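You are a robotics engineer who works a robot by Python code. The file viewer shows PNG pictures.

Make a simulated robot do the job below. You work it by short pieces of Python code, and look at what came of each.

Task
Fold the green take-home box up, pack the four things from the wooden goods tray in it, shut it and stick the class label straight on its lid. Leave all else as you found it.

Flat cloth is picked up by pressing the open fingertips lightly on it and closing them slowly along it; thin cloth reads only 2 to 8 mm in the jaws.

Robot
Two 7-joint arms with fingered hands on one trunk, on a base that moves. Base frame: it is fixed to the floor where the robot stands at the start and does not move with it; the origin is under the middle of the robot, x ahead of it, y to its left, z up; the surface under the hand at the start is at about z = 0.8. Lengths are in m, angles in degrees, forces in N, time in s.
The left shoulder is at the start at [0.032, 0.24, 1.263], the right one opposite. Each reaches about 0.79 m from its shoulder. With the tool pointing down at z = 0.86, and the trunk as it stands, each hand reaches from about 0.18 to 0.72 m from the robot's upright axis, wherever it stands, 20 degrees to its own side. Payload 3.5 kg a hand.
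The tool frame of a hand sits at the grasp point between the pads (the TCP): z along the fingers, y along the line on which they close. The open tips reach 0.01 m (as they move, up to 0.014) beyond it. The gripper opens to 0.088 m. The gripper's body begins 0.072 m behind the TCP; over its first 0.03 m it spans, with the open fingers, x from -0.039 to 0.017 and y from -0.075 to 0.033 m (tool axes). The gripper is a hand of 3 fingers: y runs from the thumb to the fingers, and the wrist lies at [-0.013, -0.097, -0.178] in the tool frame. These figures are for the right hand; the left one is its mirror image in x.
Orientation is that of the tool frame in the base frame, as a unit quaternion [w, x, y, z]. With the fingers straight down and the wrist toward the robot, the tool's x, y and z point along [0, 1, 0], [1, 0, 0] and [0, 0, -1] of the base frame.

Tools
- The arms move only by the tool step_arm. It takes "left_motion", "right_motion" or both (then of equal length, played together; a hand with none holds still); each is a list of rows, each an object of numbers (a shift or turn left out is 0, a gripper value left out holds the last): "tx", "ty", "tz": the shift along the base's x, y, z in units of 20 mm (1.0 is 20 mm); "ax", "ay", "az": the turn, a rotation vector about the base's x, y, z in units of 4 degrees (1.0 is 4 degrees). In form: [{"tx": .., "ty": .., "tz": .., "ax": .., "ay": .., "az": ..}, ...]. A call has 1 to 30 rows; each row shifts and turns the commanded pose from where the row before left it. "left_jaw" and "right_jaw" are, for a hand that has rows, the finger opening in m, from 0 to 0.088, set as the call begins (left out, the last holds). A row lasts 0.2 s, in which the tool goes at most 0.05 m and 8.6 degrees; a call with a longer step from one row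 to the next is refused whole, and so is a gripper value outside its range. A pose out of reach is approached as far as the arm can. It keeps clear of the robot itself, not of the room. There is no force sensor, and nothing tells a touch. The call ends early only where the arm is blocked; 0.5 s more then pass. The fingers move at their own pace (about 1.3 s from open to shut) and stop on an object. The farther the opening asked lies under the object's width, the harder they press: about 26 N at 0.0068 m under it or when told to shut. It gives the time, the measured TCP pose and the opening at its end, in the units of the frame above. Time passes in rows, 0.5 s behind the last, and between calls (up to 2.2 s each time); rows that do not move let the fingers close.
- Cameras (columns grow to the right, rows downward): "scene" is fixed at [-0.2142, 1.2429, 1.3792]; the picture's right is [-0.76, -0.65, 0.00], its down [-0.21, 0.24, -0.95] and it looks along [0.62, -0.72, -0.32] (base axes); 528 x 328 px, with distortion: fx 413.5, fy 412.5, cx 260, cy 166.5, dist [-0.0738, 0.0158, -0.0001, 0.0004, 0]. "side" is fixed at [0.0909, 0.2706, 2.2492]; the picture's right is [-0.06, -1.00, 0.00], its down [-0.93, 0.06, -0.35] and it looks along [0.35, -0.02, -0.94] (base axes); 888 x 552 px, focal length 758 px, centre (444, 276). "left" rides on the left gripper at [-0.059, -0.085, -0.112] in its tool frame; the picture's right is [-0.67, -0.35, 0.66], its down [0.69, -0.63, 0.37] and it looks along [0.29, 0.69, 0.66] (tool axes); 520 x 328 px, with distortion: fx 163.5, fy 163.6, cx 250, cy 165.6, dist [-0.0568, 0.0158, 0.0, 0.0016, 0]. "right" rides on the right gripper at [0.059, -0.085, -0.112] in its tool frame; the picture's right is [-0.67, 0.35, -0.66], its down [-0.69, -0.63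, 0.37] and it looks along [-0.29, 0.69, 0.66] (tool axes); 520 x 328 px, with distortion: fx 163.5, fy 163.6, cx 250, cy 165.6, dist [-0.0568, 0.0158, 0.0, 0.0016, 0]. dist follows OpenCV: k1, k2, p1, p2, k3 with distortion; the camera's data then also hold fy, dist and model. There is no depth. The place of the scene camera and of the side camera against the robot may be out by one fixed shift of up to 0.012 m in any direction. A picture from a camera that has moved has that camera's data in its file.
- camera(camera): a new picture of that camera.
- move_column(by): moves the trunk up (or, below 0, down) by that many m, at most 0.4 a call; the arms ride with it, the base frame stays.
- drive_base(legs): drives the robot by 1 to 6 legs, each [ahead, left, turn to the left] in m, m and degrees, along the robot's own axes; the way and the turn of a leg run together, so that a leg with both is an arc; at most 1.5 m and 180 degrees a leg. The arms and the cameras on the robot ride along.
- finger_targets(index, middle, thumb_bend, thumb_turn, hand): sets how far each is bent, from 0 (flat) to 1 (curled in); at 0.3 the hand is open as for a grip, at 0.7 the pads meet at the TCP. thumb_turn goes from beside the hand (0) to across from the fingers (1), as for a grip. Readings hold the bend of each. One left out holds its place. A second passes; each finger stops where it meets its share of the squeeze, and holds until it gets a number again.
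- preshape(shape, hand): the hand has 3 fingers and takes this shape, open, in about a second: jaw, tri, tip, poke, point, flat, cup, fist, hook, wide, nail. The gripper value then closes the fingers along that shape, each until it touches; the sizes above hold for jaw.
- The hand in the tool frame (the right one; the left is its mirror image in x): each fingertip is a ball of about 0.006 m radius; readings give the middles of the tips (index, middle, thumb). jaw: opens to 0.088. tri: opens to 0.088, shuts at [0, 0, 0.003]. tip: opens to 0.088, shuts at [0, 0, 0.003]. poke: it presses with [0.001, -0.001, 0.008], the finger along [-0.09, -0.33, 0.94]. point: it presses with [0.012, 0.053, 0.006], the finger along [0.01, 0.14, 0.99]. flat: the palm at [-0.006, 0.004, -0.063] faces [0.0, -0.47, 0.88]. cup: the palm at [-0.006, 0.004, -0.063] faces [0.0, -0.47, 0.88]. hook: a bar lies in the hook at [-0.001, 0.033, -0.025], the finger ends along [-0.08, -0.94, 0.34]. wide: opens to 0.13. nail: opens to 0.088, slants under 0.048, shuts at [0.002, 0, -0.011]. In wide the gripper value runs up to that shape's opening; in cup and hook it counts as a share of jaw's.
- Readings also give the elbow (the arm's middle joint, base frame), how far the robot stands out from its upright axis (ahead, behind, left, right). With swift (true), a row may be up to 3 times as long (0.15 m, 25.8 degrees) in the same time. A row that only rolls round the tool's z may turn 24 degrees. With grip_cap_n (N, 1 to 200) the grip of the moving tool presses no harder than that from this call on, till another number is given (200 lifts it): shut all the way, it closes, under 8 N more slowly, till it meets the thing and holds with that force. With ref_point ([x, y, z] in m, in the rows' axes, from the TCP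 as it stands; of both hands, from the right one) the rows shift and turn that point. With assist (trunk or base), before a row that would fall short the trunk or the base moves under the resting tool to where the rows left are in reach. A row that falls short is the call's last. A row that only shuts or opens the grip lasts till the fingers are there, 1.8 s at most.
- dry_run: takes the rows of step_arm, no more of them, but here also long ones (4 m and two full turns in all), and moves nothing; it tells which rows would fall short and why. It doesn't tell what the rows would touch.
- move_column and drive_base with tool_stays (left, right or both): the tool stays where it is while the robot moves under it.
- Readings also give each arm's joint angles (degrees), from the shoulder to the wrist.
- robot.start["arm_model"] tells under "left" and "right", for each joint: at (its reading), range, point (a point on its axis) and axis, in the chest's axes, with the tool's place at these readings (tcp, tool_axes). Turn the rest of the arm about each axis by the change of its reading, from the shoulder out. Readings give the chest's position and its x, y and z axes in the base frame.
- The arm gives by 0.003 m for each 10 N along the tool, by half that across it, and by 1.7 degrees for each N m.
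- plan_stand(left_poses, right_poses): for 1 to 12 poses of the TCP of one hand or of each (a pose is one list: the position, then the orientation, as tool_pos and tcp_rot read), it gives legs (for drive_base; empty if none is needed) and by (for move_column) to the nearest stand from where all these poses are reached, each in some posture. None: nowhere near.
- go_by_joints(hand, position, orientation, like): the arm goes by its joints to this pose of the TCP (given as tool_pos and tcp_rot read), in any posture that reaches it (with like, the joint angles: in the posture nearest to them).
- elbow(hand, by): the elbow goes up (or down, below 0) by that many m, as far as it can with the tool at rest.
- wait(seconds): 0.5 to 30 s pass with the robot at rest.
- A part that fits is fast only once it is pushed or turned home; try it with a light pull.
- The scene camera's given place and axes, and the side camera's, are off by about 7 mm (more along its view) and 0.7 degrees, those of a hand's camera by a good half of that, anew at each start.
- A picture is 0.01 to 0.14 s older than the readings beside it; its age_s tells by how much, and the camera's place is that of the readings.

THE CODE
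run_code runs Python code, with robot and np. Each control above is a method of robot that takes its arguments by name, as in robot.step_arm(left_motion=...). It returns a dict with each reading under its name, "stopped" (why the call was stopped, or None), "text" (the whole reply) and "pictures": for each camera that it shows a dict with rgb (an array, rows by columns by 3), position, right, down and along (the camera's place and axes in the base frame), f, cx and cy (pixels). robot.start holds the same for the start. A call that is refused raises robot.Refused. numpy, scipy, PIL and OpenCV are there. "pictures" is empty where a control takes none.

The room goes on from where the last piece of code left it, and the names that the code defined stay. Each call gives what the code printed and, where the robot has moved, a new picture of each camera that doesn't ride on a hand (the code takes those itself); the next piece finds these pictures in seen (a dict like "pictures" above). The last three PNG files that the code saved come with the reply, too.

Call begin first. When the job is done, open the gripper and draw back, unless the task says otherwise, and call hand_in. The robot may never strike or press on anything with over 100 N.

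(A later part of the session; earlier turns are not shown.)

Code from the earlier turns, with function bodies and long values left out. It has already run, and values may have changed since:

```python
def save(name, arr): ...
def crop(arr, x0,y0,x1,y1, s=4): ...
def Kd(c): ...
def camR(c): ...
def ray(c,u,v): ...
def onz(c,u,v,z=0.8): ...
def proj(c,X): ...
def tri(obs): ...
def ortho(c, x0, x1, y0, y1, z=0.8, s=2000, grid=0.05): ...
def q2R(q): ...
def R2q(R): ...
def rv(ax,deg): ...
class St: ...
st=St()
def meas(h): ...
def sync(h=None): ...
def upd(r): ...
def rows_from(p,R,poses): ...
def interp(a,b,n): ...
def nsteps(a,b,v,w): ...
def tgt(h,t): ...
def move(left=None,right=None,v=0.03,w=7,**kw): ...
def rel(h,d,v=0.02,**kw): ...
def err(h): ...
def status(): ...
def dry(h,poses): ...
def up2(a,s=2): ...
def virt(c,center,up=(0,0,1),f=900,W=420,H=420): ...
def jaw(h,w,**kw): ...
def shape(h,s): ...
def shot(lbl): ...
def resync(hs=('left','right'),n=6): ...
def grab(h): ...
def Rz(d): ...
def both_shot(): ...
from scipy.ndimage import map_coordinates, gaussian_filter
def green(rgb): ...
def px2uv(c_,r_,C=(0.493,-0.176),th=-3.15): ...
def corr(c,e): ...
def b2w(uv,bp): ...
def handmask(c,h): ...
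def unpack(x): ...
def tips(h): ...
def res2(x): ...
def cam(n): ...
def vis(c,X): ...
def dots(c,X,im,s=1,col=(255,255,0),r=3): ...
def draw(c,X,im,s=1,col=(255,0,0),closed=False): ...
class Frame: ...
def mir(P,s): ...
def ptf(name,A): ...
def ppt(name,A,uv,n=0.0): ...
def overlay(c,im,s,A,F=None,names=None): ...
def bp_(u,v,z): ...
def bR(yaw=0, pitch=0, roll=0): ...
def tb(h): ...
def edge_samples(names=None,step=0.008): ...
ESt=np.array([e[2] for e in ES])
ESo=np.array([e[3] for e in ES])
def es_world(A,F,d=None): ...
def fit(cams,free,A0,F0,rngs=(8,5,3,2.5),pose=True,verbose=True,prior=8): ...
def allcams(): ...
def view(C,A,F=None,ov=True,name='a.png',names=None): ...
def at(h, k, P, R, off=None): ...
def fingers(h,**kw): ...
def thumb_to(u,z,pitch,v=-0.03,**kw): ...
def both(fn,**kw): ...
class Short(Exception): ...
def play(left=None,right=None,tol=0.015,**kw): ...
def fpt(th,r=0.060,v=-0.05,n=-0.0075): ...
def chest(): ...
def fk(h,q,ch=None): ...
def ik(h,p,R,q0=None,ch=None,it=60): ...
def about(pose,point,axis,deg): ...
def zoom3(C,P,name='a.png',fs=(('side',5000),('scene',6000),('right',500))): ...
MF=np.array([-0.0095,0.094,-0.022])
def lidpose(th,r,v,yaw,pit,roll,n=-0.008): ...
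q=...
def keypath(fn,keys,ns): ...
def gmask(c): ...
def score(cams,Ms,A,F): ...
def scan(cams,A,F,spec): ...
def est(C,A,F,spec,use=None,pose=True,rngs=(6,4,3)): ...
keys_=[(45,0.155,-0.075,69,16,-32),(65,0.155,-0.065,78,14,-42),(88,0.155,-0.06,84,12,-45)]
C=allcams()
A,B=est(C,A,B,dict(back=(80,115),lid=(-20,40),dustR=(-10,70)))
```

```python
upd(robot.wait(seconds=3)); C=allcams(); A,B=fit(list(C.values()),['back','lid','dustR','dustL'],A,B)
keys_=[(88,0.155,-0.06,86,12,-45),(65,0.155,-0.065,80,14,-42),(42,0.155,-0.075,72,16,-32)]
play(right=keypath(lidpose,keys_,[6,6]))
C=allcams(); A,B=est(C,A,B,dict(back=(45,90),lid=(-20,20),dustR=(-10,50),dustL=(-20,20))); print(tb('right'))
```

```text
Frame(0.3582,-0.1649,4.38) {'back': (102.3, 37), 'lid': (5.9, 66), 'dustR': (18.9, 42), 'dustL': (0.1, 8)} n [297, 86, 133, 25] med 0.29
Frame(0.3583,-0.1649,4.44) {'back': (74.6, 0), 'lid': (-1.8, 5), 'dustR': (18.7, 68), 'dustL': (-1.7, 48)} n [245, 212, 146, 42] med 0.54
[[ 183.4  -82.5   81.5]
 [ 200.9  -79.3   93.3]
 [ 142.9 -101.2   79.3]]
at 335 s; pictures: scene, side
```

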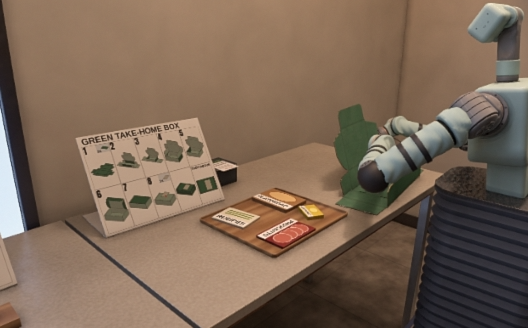

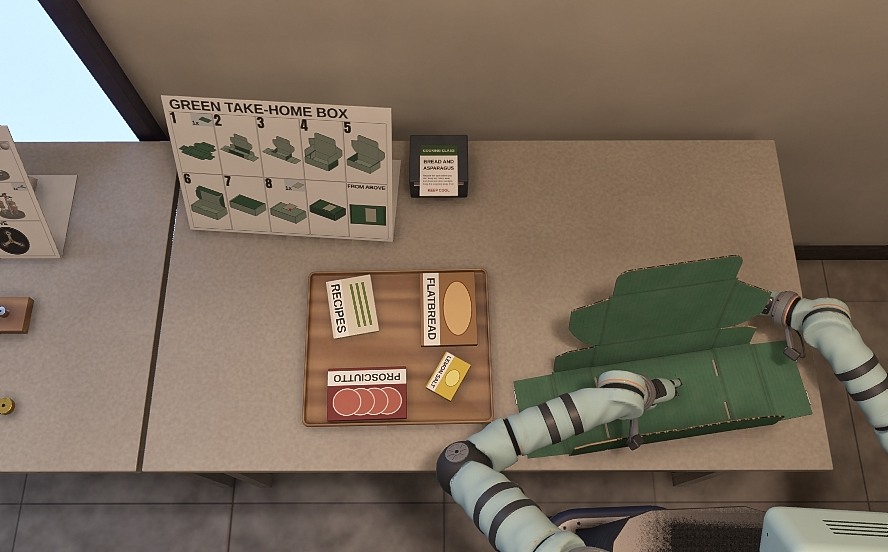

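```python
rel('left',[0,0,0.03],v=0.01)
jaw('left',0.088)
move(left=(bp_(-0.035,0.145,0.04),bR(-85)))
move(left=bp_(-0.035,0.145,0.005),v=0.005); print(err('left'),tb('left'))
move(right=at('right',1,bp_(0.20,-0.10,0.14),bR(80,8,-10),MF),v=0.015)
shape('right','point'); fingers('right',index=0.05,middle=0.1); upd(robot.wait(seconds=0.7)); print(st.last['right_fingertips'])
IF=np.array(st.last['right_fingertips'][0])
def lidpose2(th,r,v,yaw,pit,roll,n=-0.008):
    return at('right',0,B.w(ppt('back',{'back':th},[0.079+r,v],n)[0]),bR(yaw,pit,roll),IF)
keys_=[(62,0.16,-0.04,90,5,0),(100,0.16,-0.04,92,5,5),(135,0.16,-0.04,92,5,10)]
print(dry('right',[lidpose2(*k) for k in keys_]))
for k in keys_:
    P_,R_=lidpose2(*k); q,e,pts=ik('right',P_,R_); print(k,round(e,4),np.round(q),'elb',B.l(pts[3]),'wr',B.l(pts[5]),'cam',B.l(P_+R_@[0.059,-0.085,-0.112]))
move(right=lidpose2(*keys_[0]),v=0.015)
C=allcams(); A,B=fit(list(C.values()),['back','lid','dustR','dustL'],A,B); view(C,A)
```

```text
(array([-0.2,  1.5,  5.8]), array([-1.3, -0.7, -0. ])) [[-35.8  99.8   9.1]
 [-21.5  98.   10.3]
 [-39.1 197.6   8.3]]
[[0.0092, 0.0771, -0.0156], [-0.0089, 0.0527, -0.0032], [0.0151, 0.0262, -0.0227]]
every row is in reach
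right fingertips at the last pose, as now bent (base frame): [[0.333, -0.206, 0.922], [0.351, -0.222, 0.903], [0.334, -0.258, 0.924]]
(62, 0.16, -0.04, 90, 5, 0) 0.0 [ 68.  32. -38.  60. 125. -98. -37.] elb [-0.0886 -0.3167  0.258 ] wr [ 0.1831 -0.2275  0.2855] cam [ 0.1114 -0.2099  0.2209]
(100, 0.16, -0.04, 92, 5, 5) 0.0001 [ 59.  44. -39.  90. 131. -97. -20.] elb [-0.1333 -0.3809  0.2462] wr [ 0.1016 -0.2259  0.3044] cam [ 0.0239 -0.2116  0.2463]
(135, 0.16, -0.04, 92, 5, 10) 0.0001 [ 47.  50. -40. 107. 127. -92. -16.] elb [-0.1847 -0.4139  0.2189] wr [ 0.0278 -0.225   0.2605] cam [-0.0548 -0.2115  0.2094]
Frame(0.3581,-0.1656,4.44) {'back': (74.5, 0), 'lid': (-1.9, 31), 'dustR': (17.6, 64), 'dustL': (-3.3, 67)} n [258, 142, 182, 134] med 0.45
at 354 s; pictures: scene, side, a.png
```

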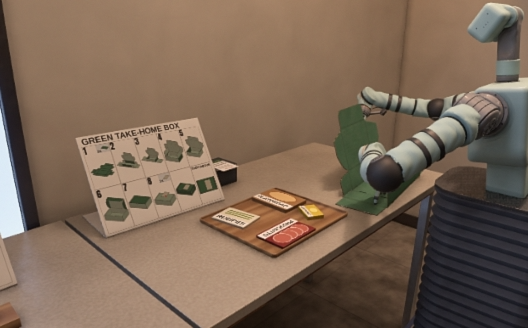

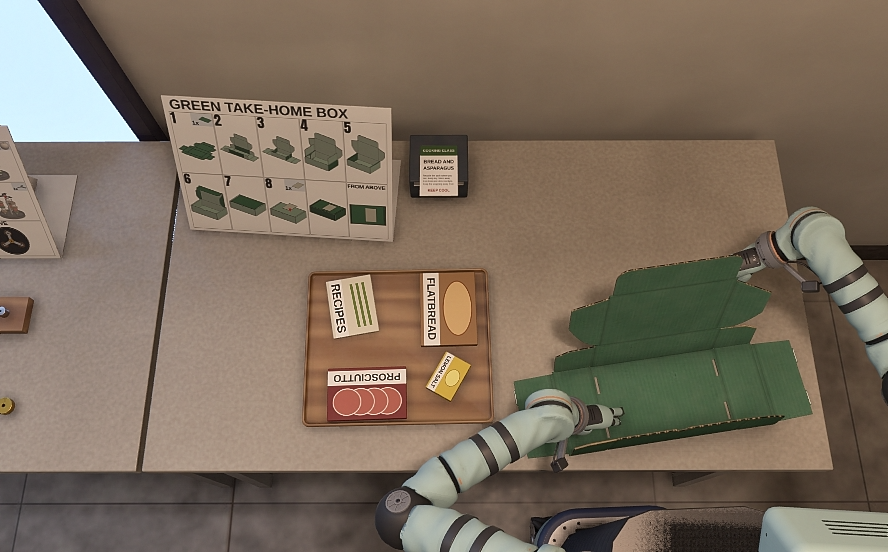

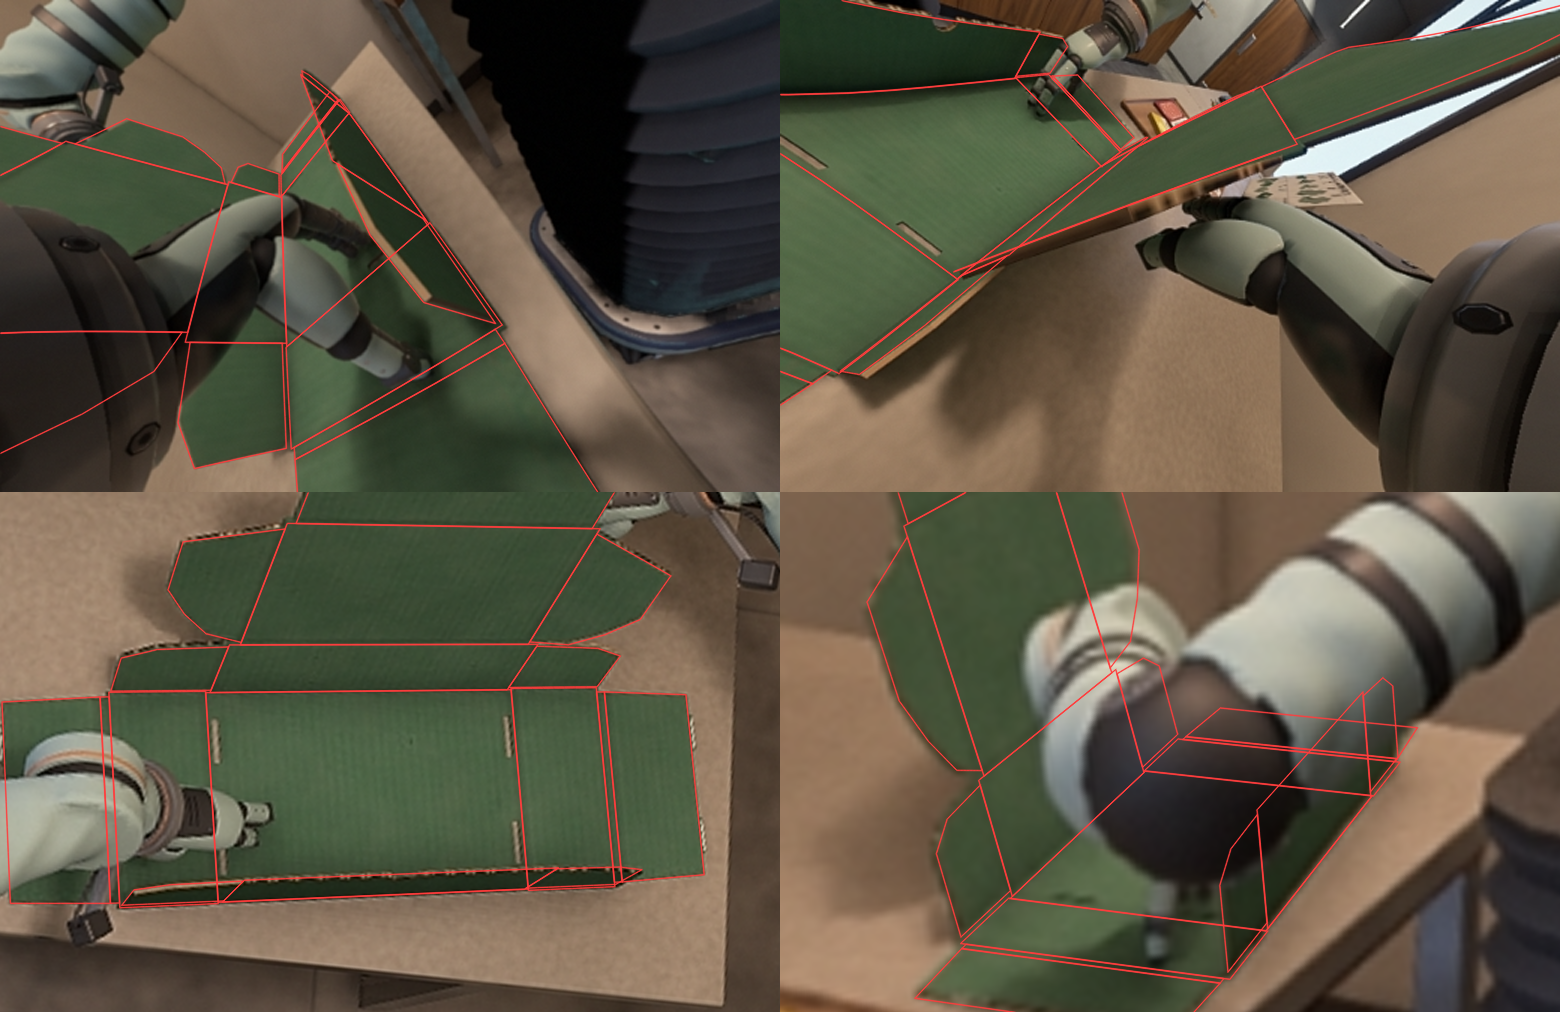

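```python
IF=np.array(st.last['right_fingertips'][0])
keys_=[(62,0.16,-0.04,90,5,0),(72,0.135,-0.045,92,5,0),(100,0.13,-0.045,92,5,5),(128,0.13,-0.045,92,5,10)]
play(right=keypath(lidpose2,keys_,[4,8,8]))
C=allcams(); A,B=est(C,A,B,dict(back=(110,140),lid=(-10,30),dustR=(-10,50),dustL=(-40,20))); view(C,A); status()
```

```text
Frame(0.3572,-0.1663,4.11) {'back': (128.4, 52), 'lid': (1.5, 3), 'dustR': (16.8, 32), 'dustL': (-16.2, 26)} n [214, 76, 174, 99] med 0.5
left [ 0.3125 -0.0212  0.8116] err [0.3 1.8 6.6] [-1.4 -0.7 -0. ] open 0.0746 q [32.2, 64.2, -50.0, 125.8, 85.4, -56.1, -7.0] elb [0.1621, 0.3246, 1.028]
right [ 0.3814 -0.2839  0.887 ] err [-0.2  0.3  1.7] [0.3 0.3 0. ] open 0.0361 q [48.9, 46.1, -39.0, 98.6, 128.6, -95.3, -18.9] elb [0.2196, -0.5764, 1.0153]
at 363 s; pictures: scene, side, a.png
```

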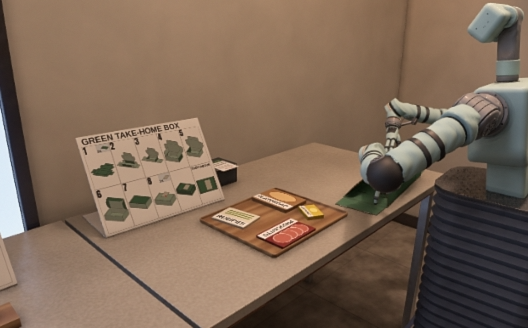

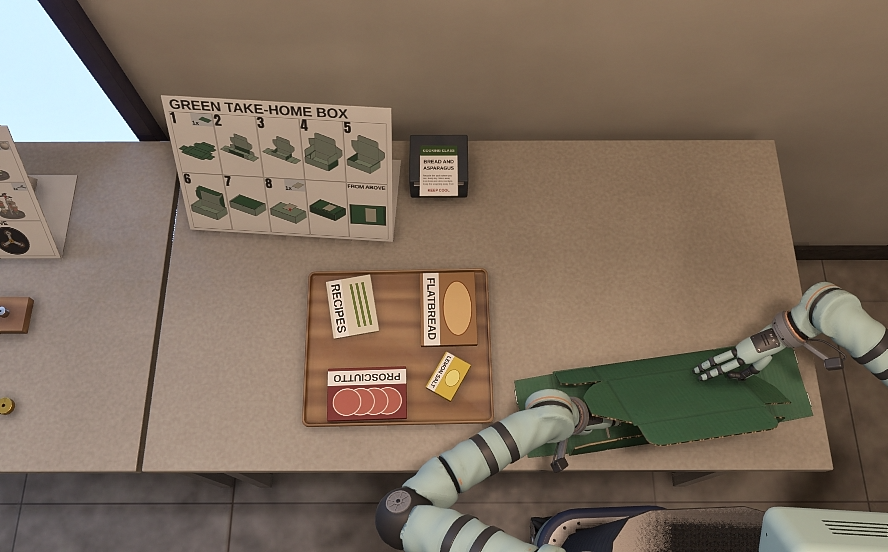

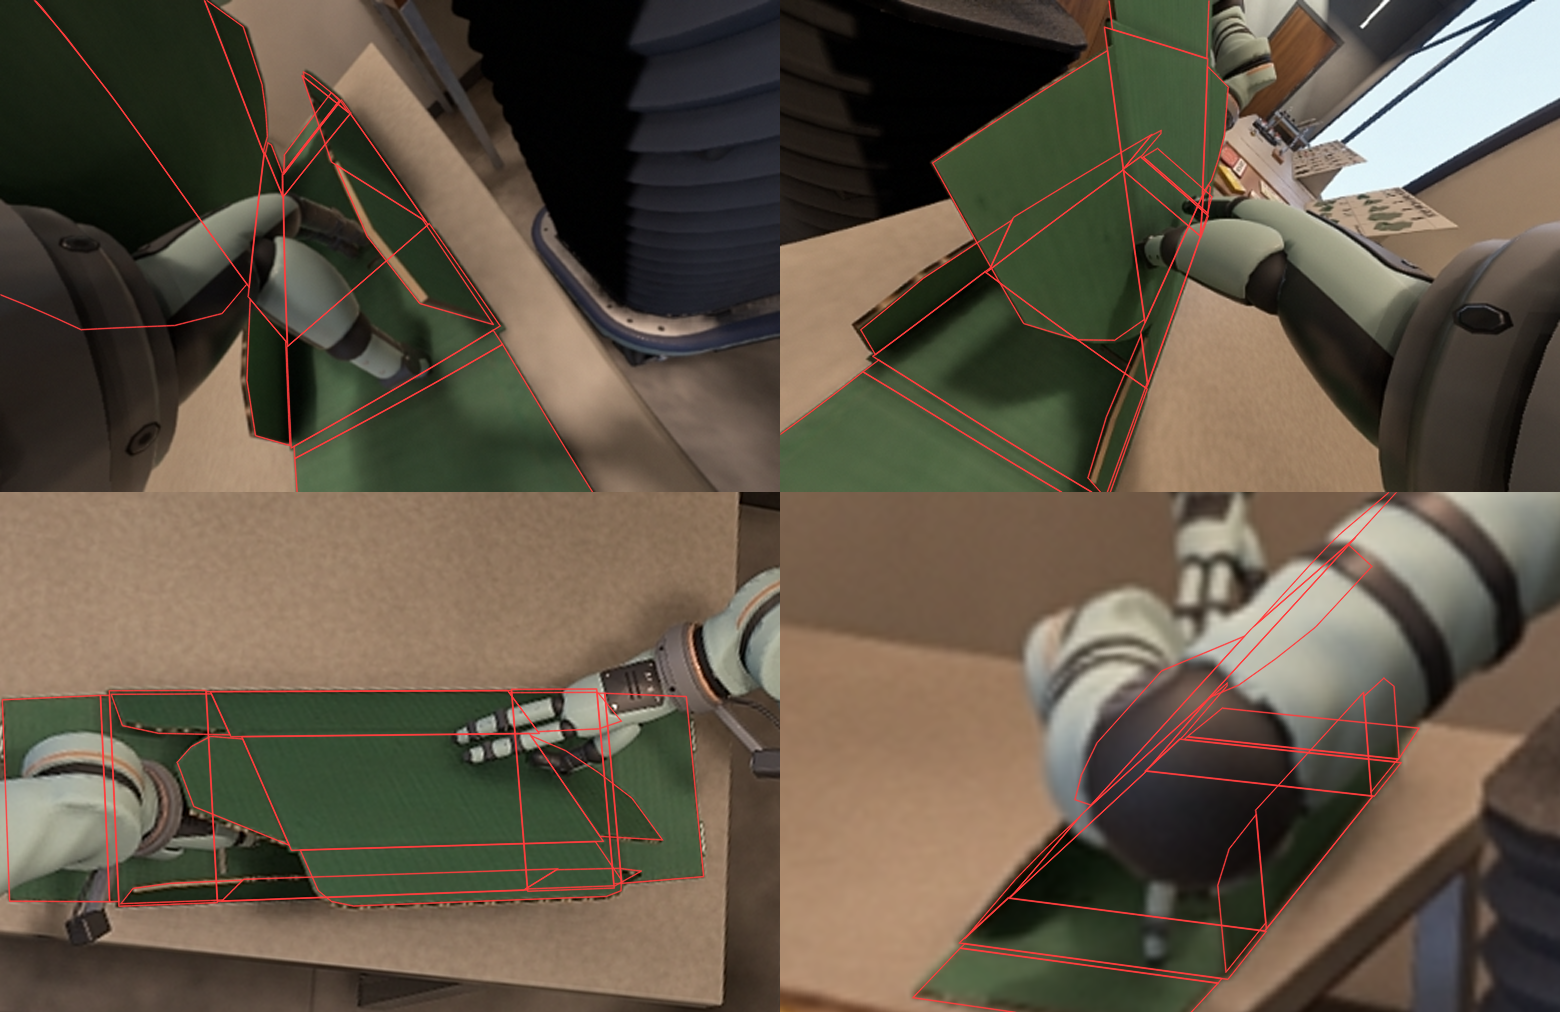

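```python
keys_=[(128,0.13,-0.045,92,5,10),(100,0.13,-0.045,92,5,5),(72,0.135,-0.045,92,5,0)]
play(right=keypath(lidpose2,keys_,[6,6])); upd(robot.wait(seconds=1))
C=allcams(); A,B=est(C,A,B,dict(back=(75,110),lid=(-10,20),dustR=(-10,50),dustL=(-40,20)))
```

```text
Frame(0.3571,-0.1683,4.07) {'back': (92.7, 74), 'lid': (9.9, 54), 'dustR': (22.9, 58), 'dustL': (10.3, 40)} n [337, 153, 166, 137] med 0.5
at 371 s; pictures: scene, side
```

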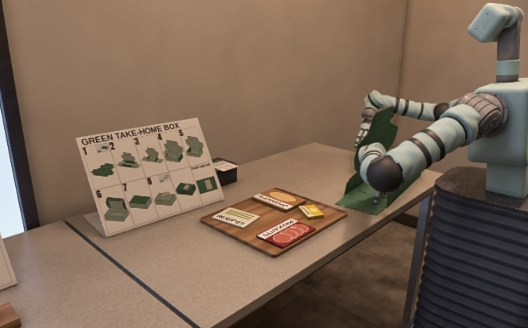

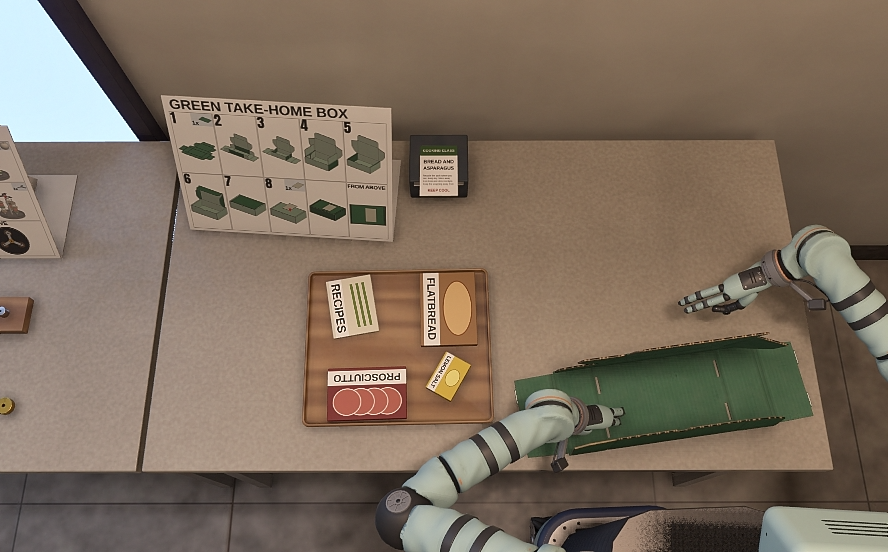

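```python
fingers('right',index=0.05,middle=0.95); upd(robot.wait(seconds=1)); print(st.last['right_fingertips'])
IF=np.array(st.last['right_fingertips'][0])
def earpose(h,name,ph,r=0.045,hgt=0.035,yaw=90,pit=10,n=-0.008,off=None):
    s=1 if name[-1]=='L' else -1; su=1 if name[0]=='b' else -1
    P=B.w(ppt(name,dict(A,**{name:ph}),[su*(0.079+hgt),s*(0.1195+r)],n)[0])
    return at(h,0,P,bR(-s*yaw,pit),IF*[-s,1,1] if off is None else off)
P1=at('right',0,bp_(0.125,-0.17,0.10),bR(88,10),IF)
P2=earpose('right','beR',-15)
print(dry('right',[P1,P2]+[earpose('right','beR',a) for a in (30,60,90,130)]))
move(right=P1,v=0.015); move(right=P2,v=0.012)
C=allcams(); A,B=fit(list(C.values()),['back','lid','dustR','dustL','front'],A,B); view(C,A); status()
```

```text
[[0.0092, 0.0771, -0.0156], [-0.0079, -0.0154, -0.0284], [0.0148, 0.026, -0.0214]]
every row is in reach
right fingertips at the last pose, as now bent (base frame): [[0.402, -0.261, 0.836], [0.425, -0.352, 0.837], [0.4, -0.313, 0.833]]
Frame(0.3570,-0.1678,4.08) {'back': (92.7, 42), 'lid': (10.0, 50), 'dustR': (21.3, 52), 'dustL': (16.3, 41), 'front': (92.9, 115)} n [336, 111, 186, 92] med 0.49
left [ 0.3135 -0.0229  0.8103] err [1.3 0.1 5.3] [-1.4 -0.6  0.1] open 0.0749 q [32.2, 64.1, -50.0, 125.7, 85.8, -56.0, -7.4] elb [0.161, 0.3248, 1.027]
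right [ 0.4793 -0.3922  0.8102] err [-0.   2.1  1.6] [ 0.1  0.  -0.3] open 0.0364 q [45.9, 41.3, -28.8, 64.9, 129.0, -98.6, -54.2] elb [0.2167, -0.5602, 0.9948]
at 383 s; pictures: scene, side, a.png
```

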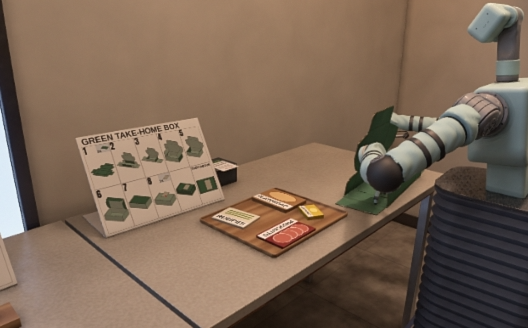

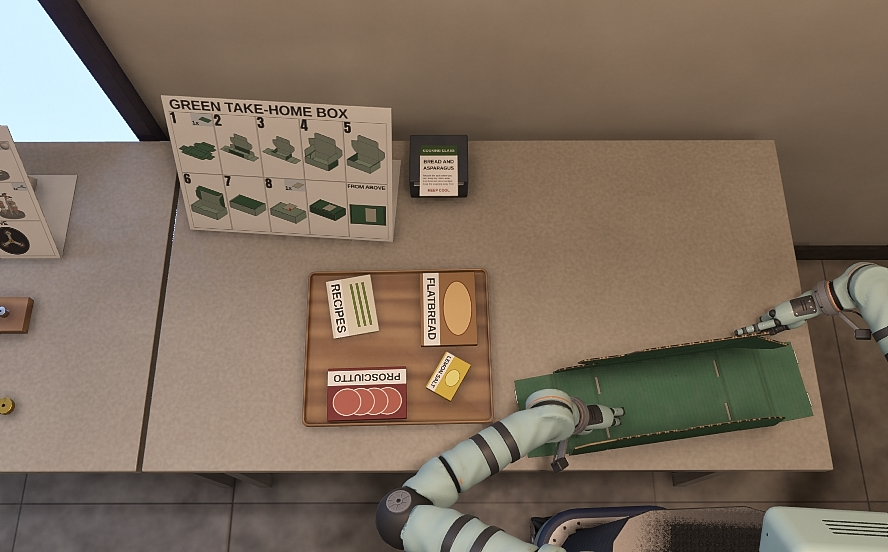

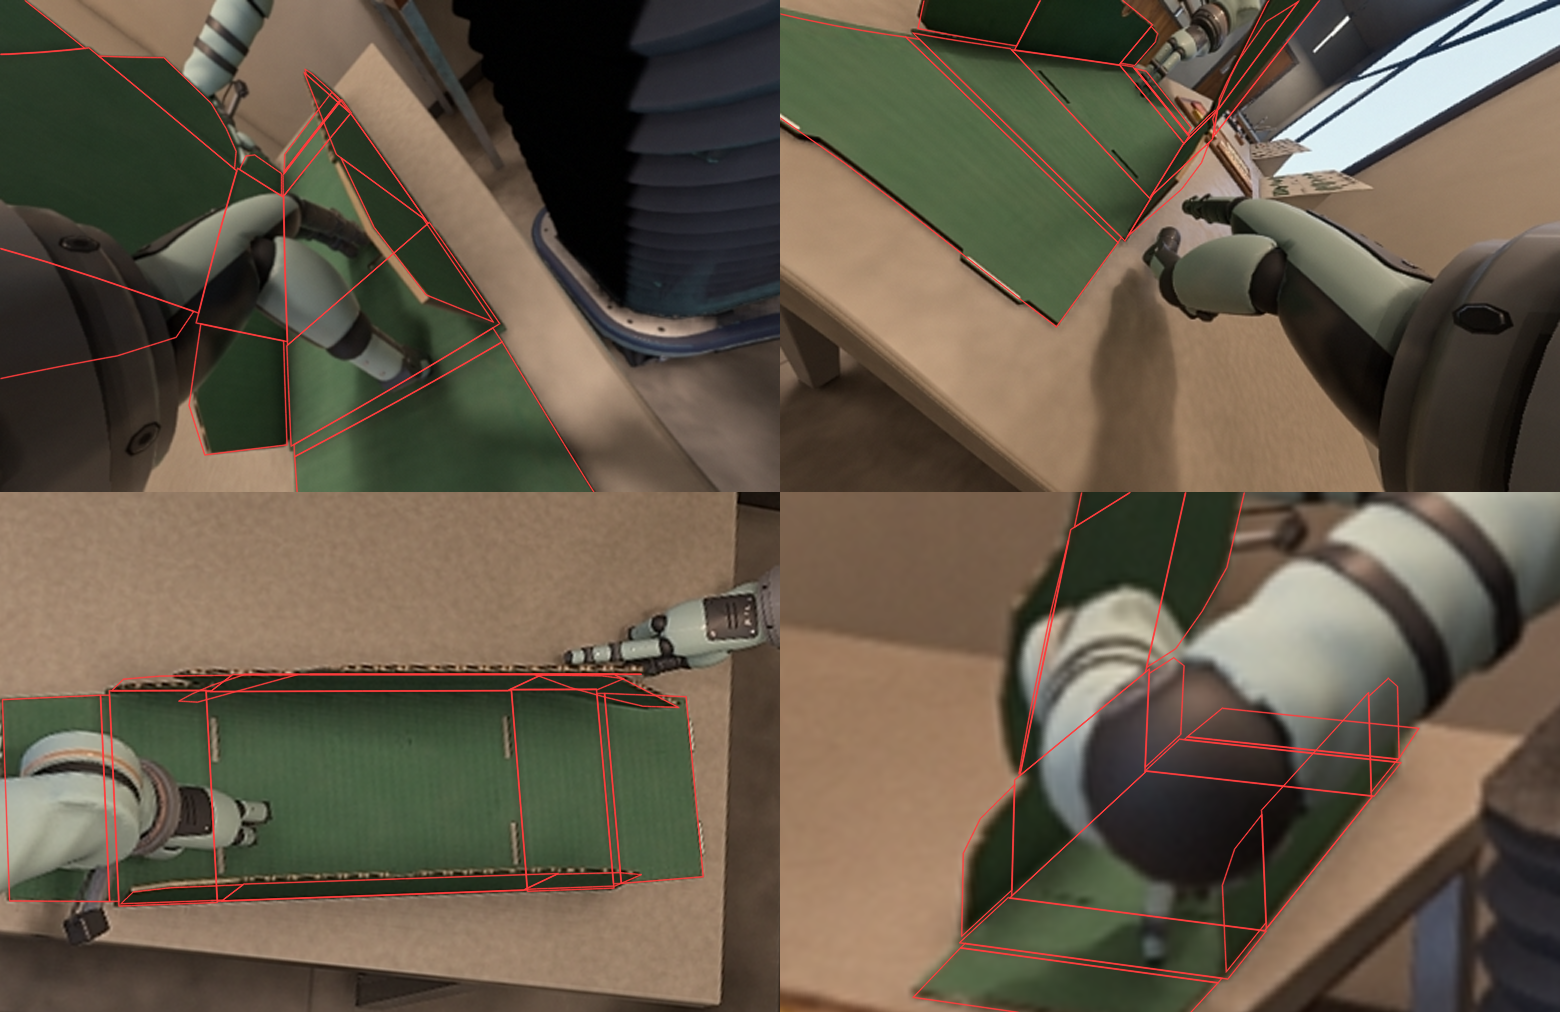

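```python
A['dustL']=-8
play(right=[earpose('right','beR',a) for a in np.arange(-9,129,6)])
C1=allcams()
play(right=[earpose('right','beR',a) for a in np.arange(120,59,-10)])
C=allcams(); A['beR']=88
A,B=est(C,A,B,dict(beR=(60,110),back=(85,100),lid=(0,15))); view(C,A)
im=up2(C1['left']['rgb'],2); overlay(C1['left'],im,2,dict(A,beR=128),names=['beR','back']); im2=up2(C1['right']['rgb'],2); overlay(C1['right'],im2,2,dict(A,beR=128),names=['beR','back']); save('b.png',np.hstack([im[:400,200:800],im2[:400,200:800]]))
```

```text
Frame(0.3464,-0.1583,2.65) {'beR': (38.8, 10), 'back': (105.8, 9), 'lid': (1.0, 38)} n [157, 142, 39, 46] med 0.68
at 393 s; pictures: scene, side, a.png, b.png
```

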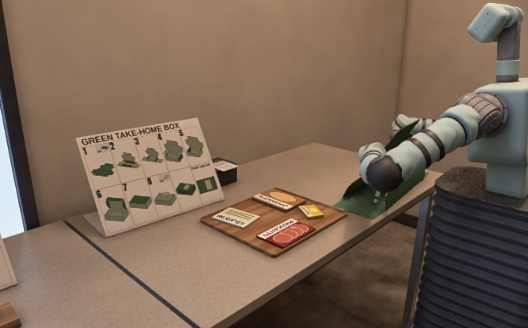

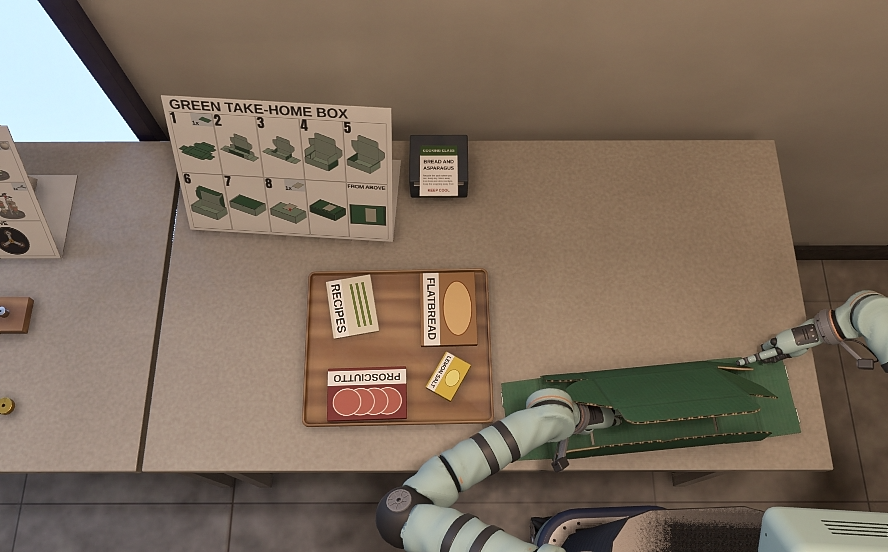

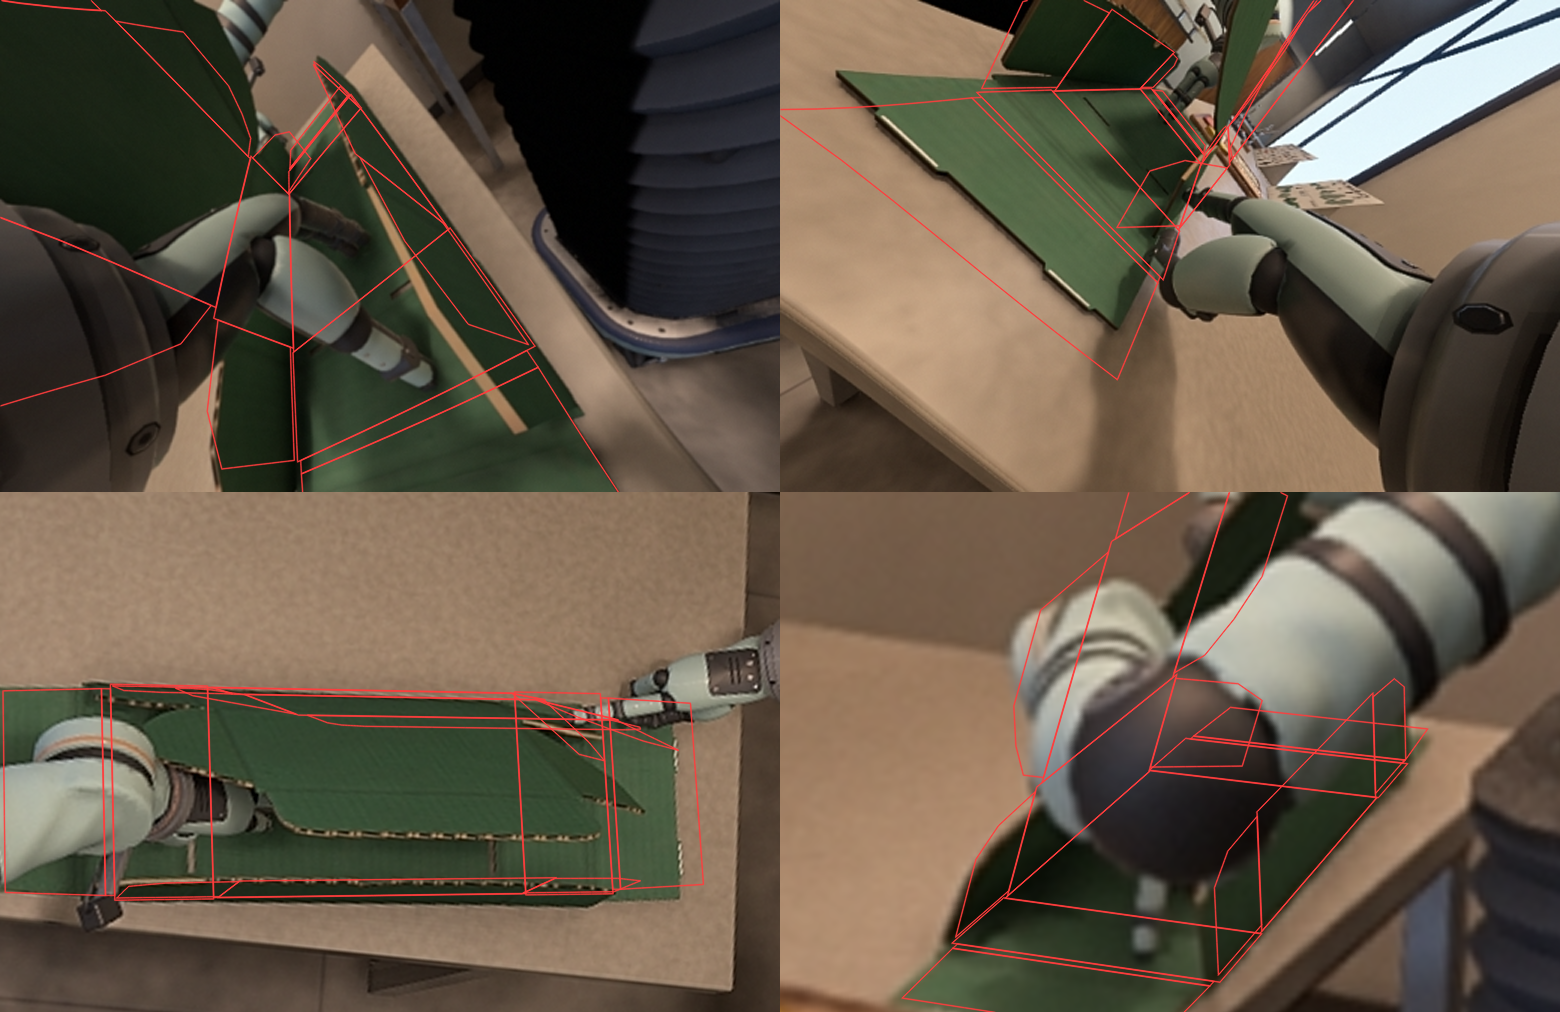

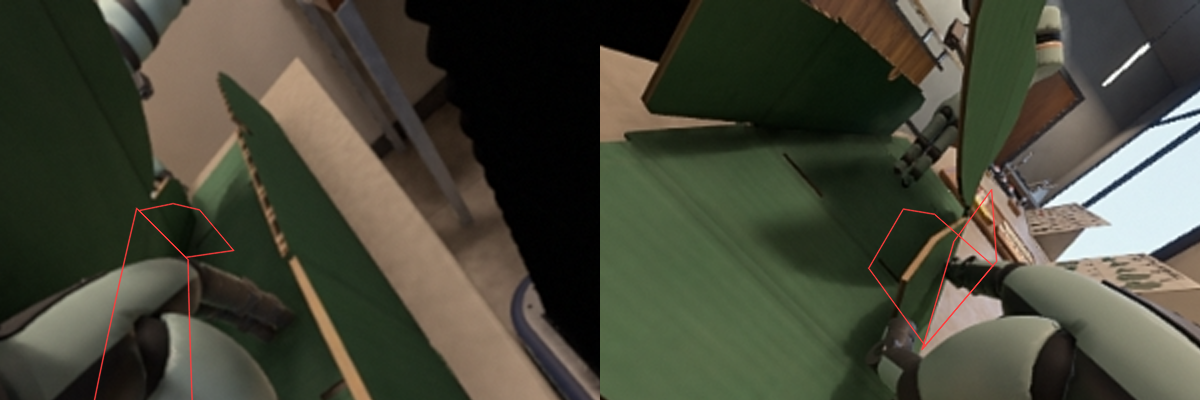

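```python
B=Frame(0.3570,-0.1678,4.08)
move(right=at('right',0,bp_(0.11,-0.19,0.04),bR(88,10),IF),v=0.01); upd(robot.wait(seconds=0.5))
C=allcams()
def scanpose(cams,A,F,d=0.03,dth=4):
    Ms=[gmask(c) for c in cams]; best=F
    for step,n in((d/5,5),(0.002,2)):
        for _ in range(2):
            for ax in (1,0,2):
                cand=[Frame(best.x+(ax==0)*i*step,best.y+(ax==1)*i*step,best.th+(ax==2)*i*step/d*dth) for i in range(-n,n+1)]
                best=cand[int(np.argmax([score(cams,Ms,A,f) for f in cand]))]
    return best
A=dict(front=93,back=93,lid=8,dustR=20,dustL=-8,beR=20)
B=scanpose([C['side'],C['scene']],A,Frame(0.345,-0.145,2.6),0.015,3); print(B)
A,B=est(C,A,B,dict(back=(85,115),lid=(-5,25),beR=(0,80),front=(80,100),dustR=(0,50),dustL=(-30,10))); view(C,A); status()
```

```text
Frame(0.3400,-0.1390,1.00)
Frame(0.3410,-0.1408,1.23) {'back': (102.8, 78), 'lid': (14.8, 43), 'beR': (9.9, 24), 'front': (93.9, 126), 'dustR': (22.3, 26), 'dustL': (10.3, 13)} n [295, 147, 187, 161] med 0.37
left [ 0.3131 -0.0242  0.8116] err [ 0.9 -1.2  6.6] [-1.3 -0.6 -0. ] open 0.0766 q [32.6, 64.0, -50.1, 125.9, 85.6, -56.5, -6.6] elb [0.1602, 0.3236, 1.0288]
right [ 0.4937 -0.4214  0.8113] err [1.6 0.9 0.1] [0.1 0.2 0. ] open 0.0408 q [48.3, 42.0, -28.1, 57.8, 131.3, -101.1, -56.8] elb [0.2255, -0.565, 1.0034]
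at 399 s; pictures: scene, side, a.png
```

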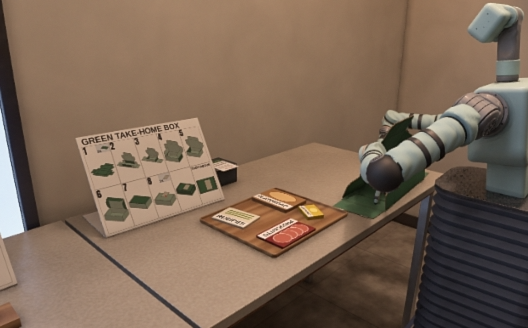

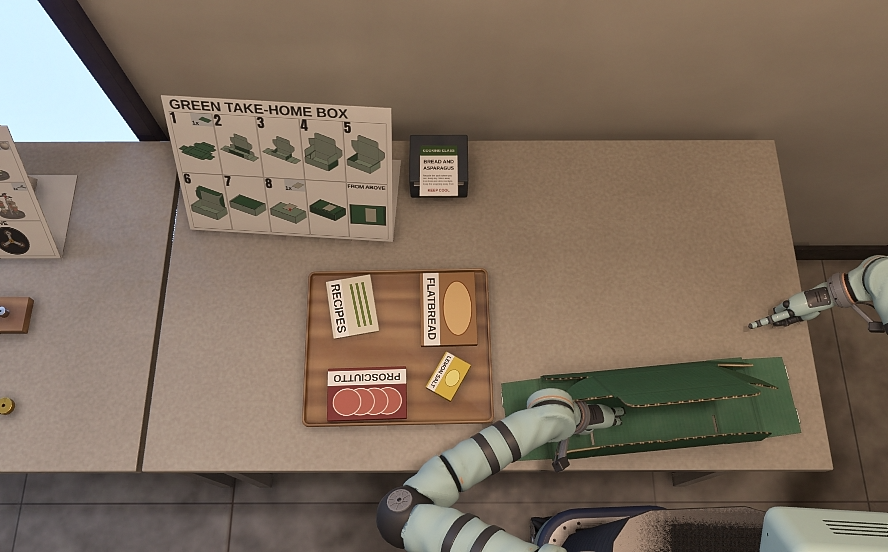

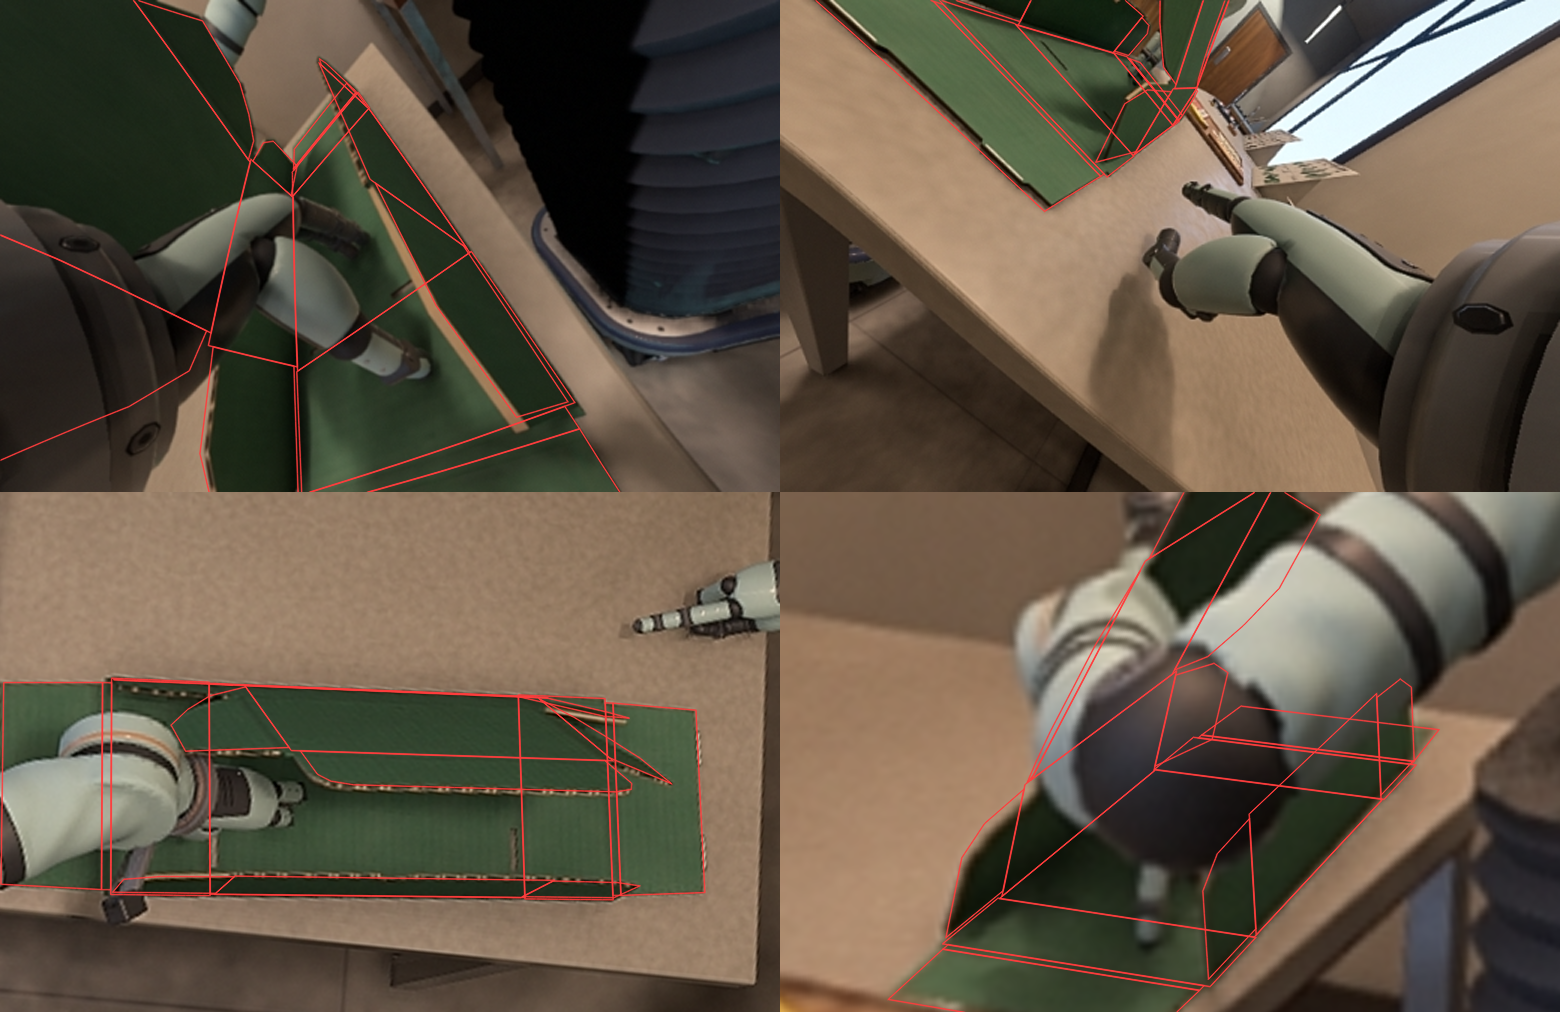

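```python
print(ppt('dustR',A,[[0.25,-0.15],[0.2785,-0.1755],[0.22,-0.1755]]))
def ipose(u,v,z,yaw=90,pit=10,h='right'): 
    s=1 if h=='left' else -1
    return at(h,0,bp_(u,v,z),bR(-s*yaw,pit),IF*[-s,1,1])
move(right=ipose(0.10,-0.23,0.10),v=0.02); move(right=ipose(-0.05,-0.23,0.14,80),v=0.02); move(right=ipose(-0.04,-0.15,0.14,75),v=0.015)
def lp(th): 
    p=ppt('back',{'back':th},[0.079+0.165,-0.15],0.008)[0]; return ipose(*p,yaw=70)
play(right=[lp(t) for t in np.arange(128,64,-4)])
C=allcams(); A1,B1=est(C,dict(A,back=80,lid=-10,dustR=0),B,dict(back=(60,95),lid=(-35,15),dustR=(-30,25),dustL=(-30,10)))
play(right=[lp(t) for t in np.arange(70,111,5)]); upd(robot.wait(seconds=0.5))
C=allcams(); A,B=est(C,dict(A,back=90,lid=0,dustR=5),B1,dict(back=(70,105),lid=(-25,15),dustR=(-30,25),dustL=(-30,10),beR=(-10,30))); view(C,A)
```

```text
[[ 0.0046 -0.1471  0.1528]
 [-0.0172 -0.1707  0.1736]
 [ 0.01   -0.1707  0.1218]]
Frame(0.3407,-0.1395,1.31) {'back': (71.1, 1), 'lid': (-0.3, 1), 'dustR': (15.7, 69), 'dustL': (2.7, 65)} n [253, 218, 189, 117] med 0.52
Frame(0.3408,-0.1391,1.29) {'back': (80.1, 1), 'lid': (-1.7, 1), 'dustR': (13.7, 61), 'dustL': (2.1, 57), 'beR': (2.5, 30)} n [251, 222, 200, 178] med 0.48
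at 419 s; pictures: scene, side, a.png
```

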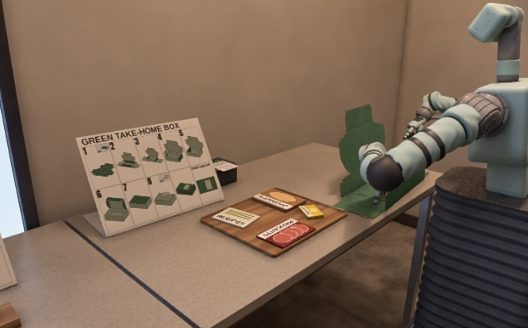

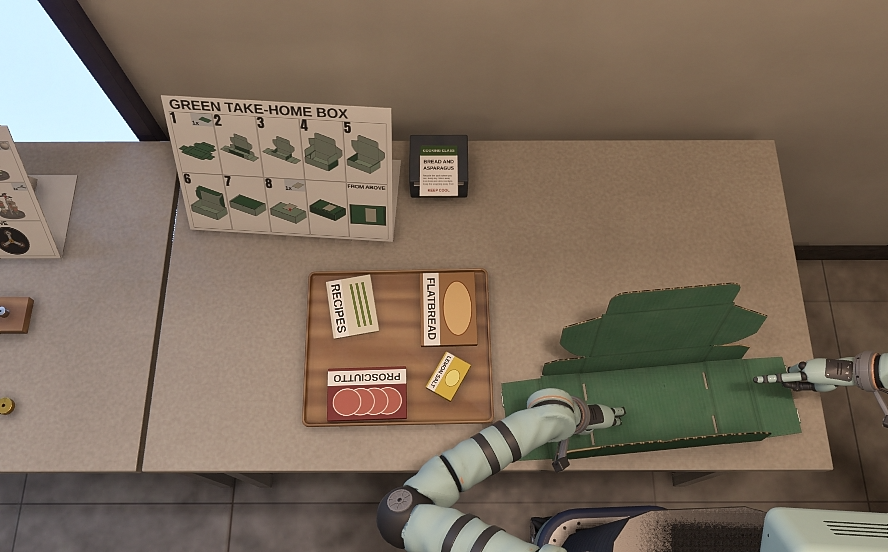

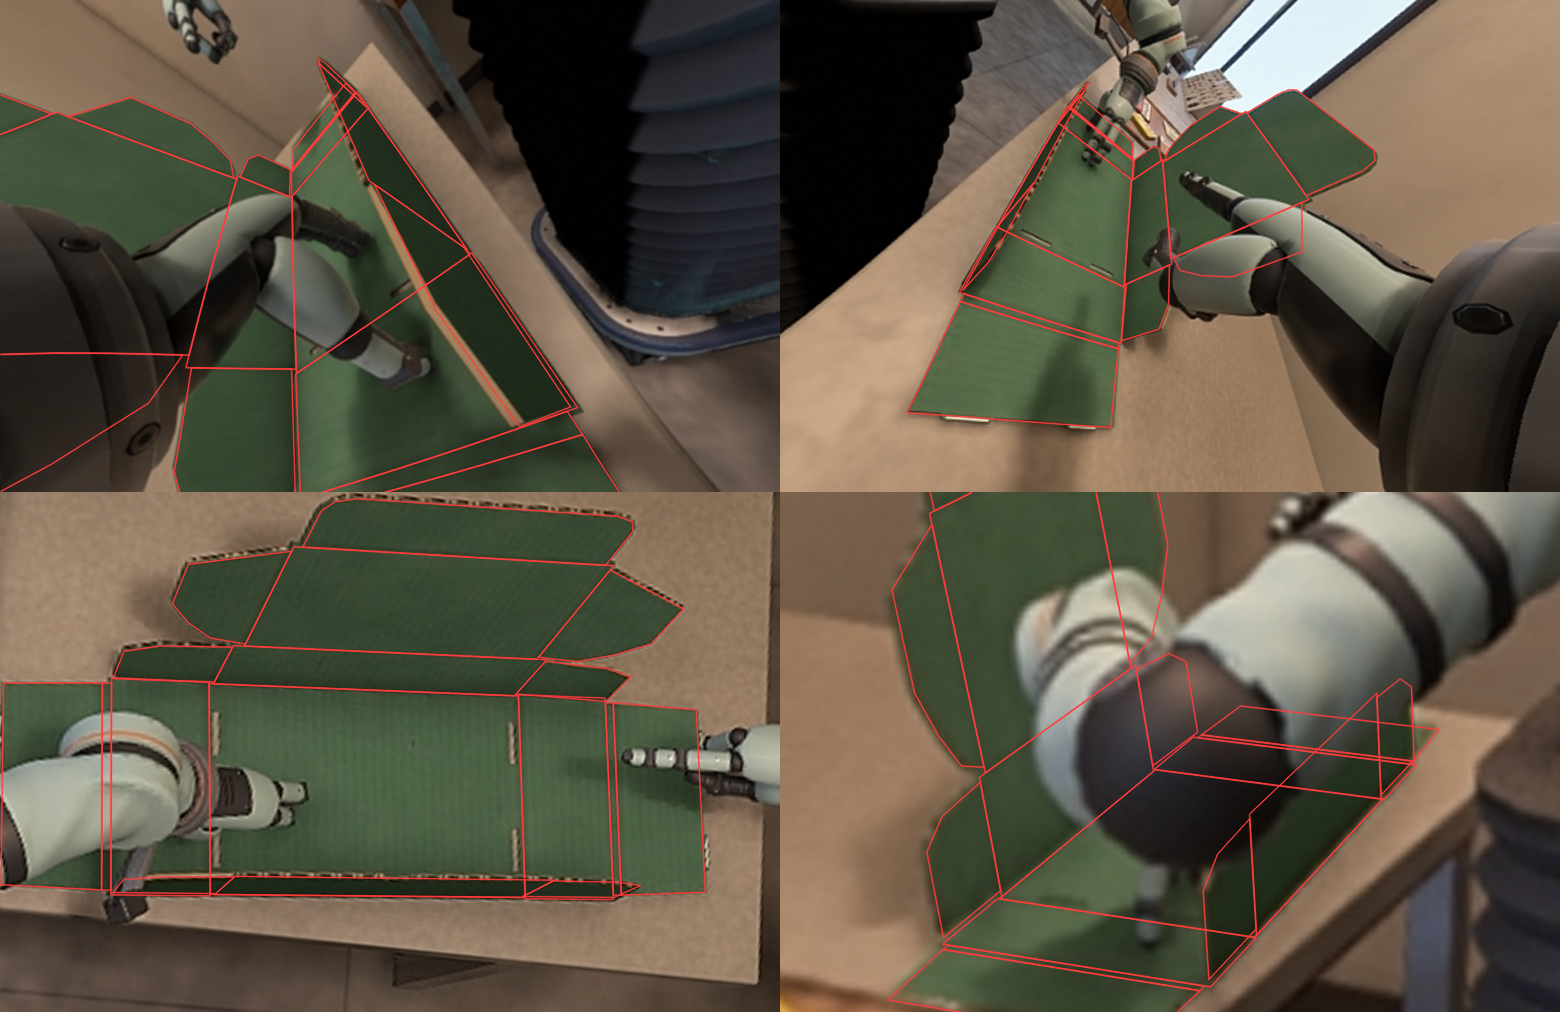

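```python
move(right=ipose(0.03,-0.24,0.10,85,0),v=0.02); move(right=ipose(0.11,-0.225,0.06,90,-10),v=0.02)
ek=dict(r=0.058,hgt=0.018,pit=-12)
move(right=earpose('right','beR',-14,**ek),v=0.012); print(tb('right'))
play(right=[earpose('right','beR',a,**ek) for a in np.arange(-8,59,6)])
C=allcams(); A,B=est(C,dict(A,beR=55),B,dict(back=(70,105),lid=(-15,15),beR=(10,80))); view(C,A)
```

```text
[[  87.5 -166.1   24.6]
 [ 120.7 -251.9   59. ]
 [  96.9 -221.7   33.3]]
Frame(0.3406,-0.1393,1.25) {'back': (92.4, 4), 'lid': (-1.3, 5), 'beR': (75.0, 12)} n [237, 220, 181, 82] med 0.63
at 431 s; pictures: scene, side, a.png
```

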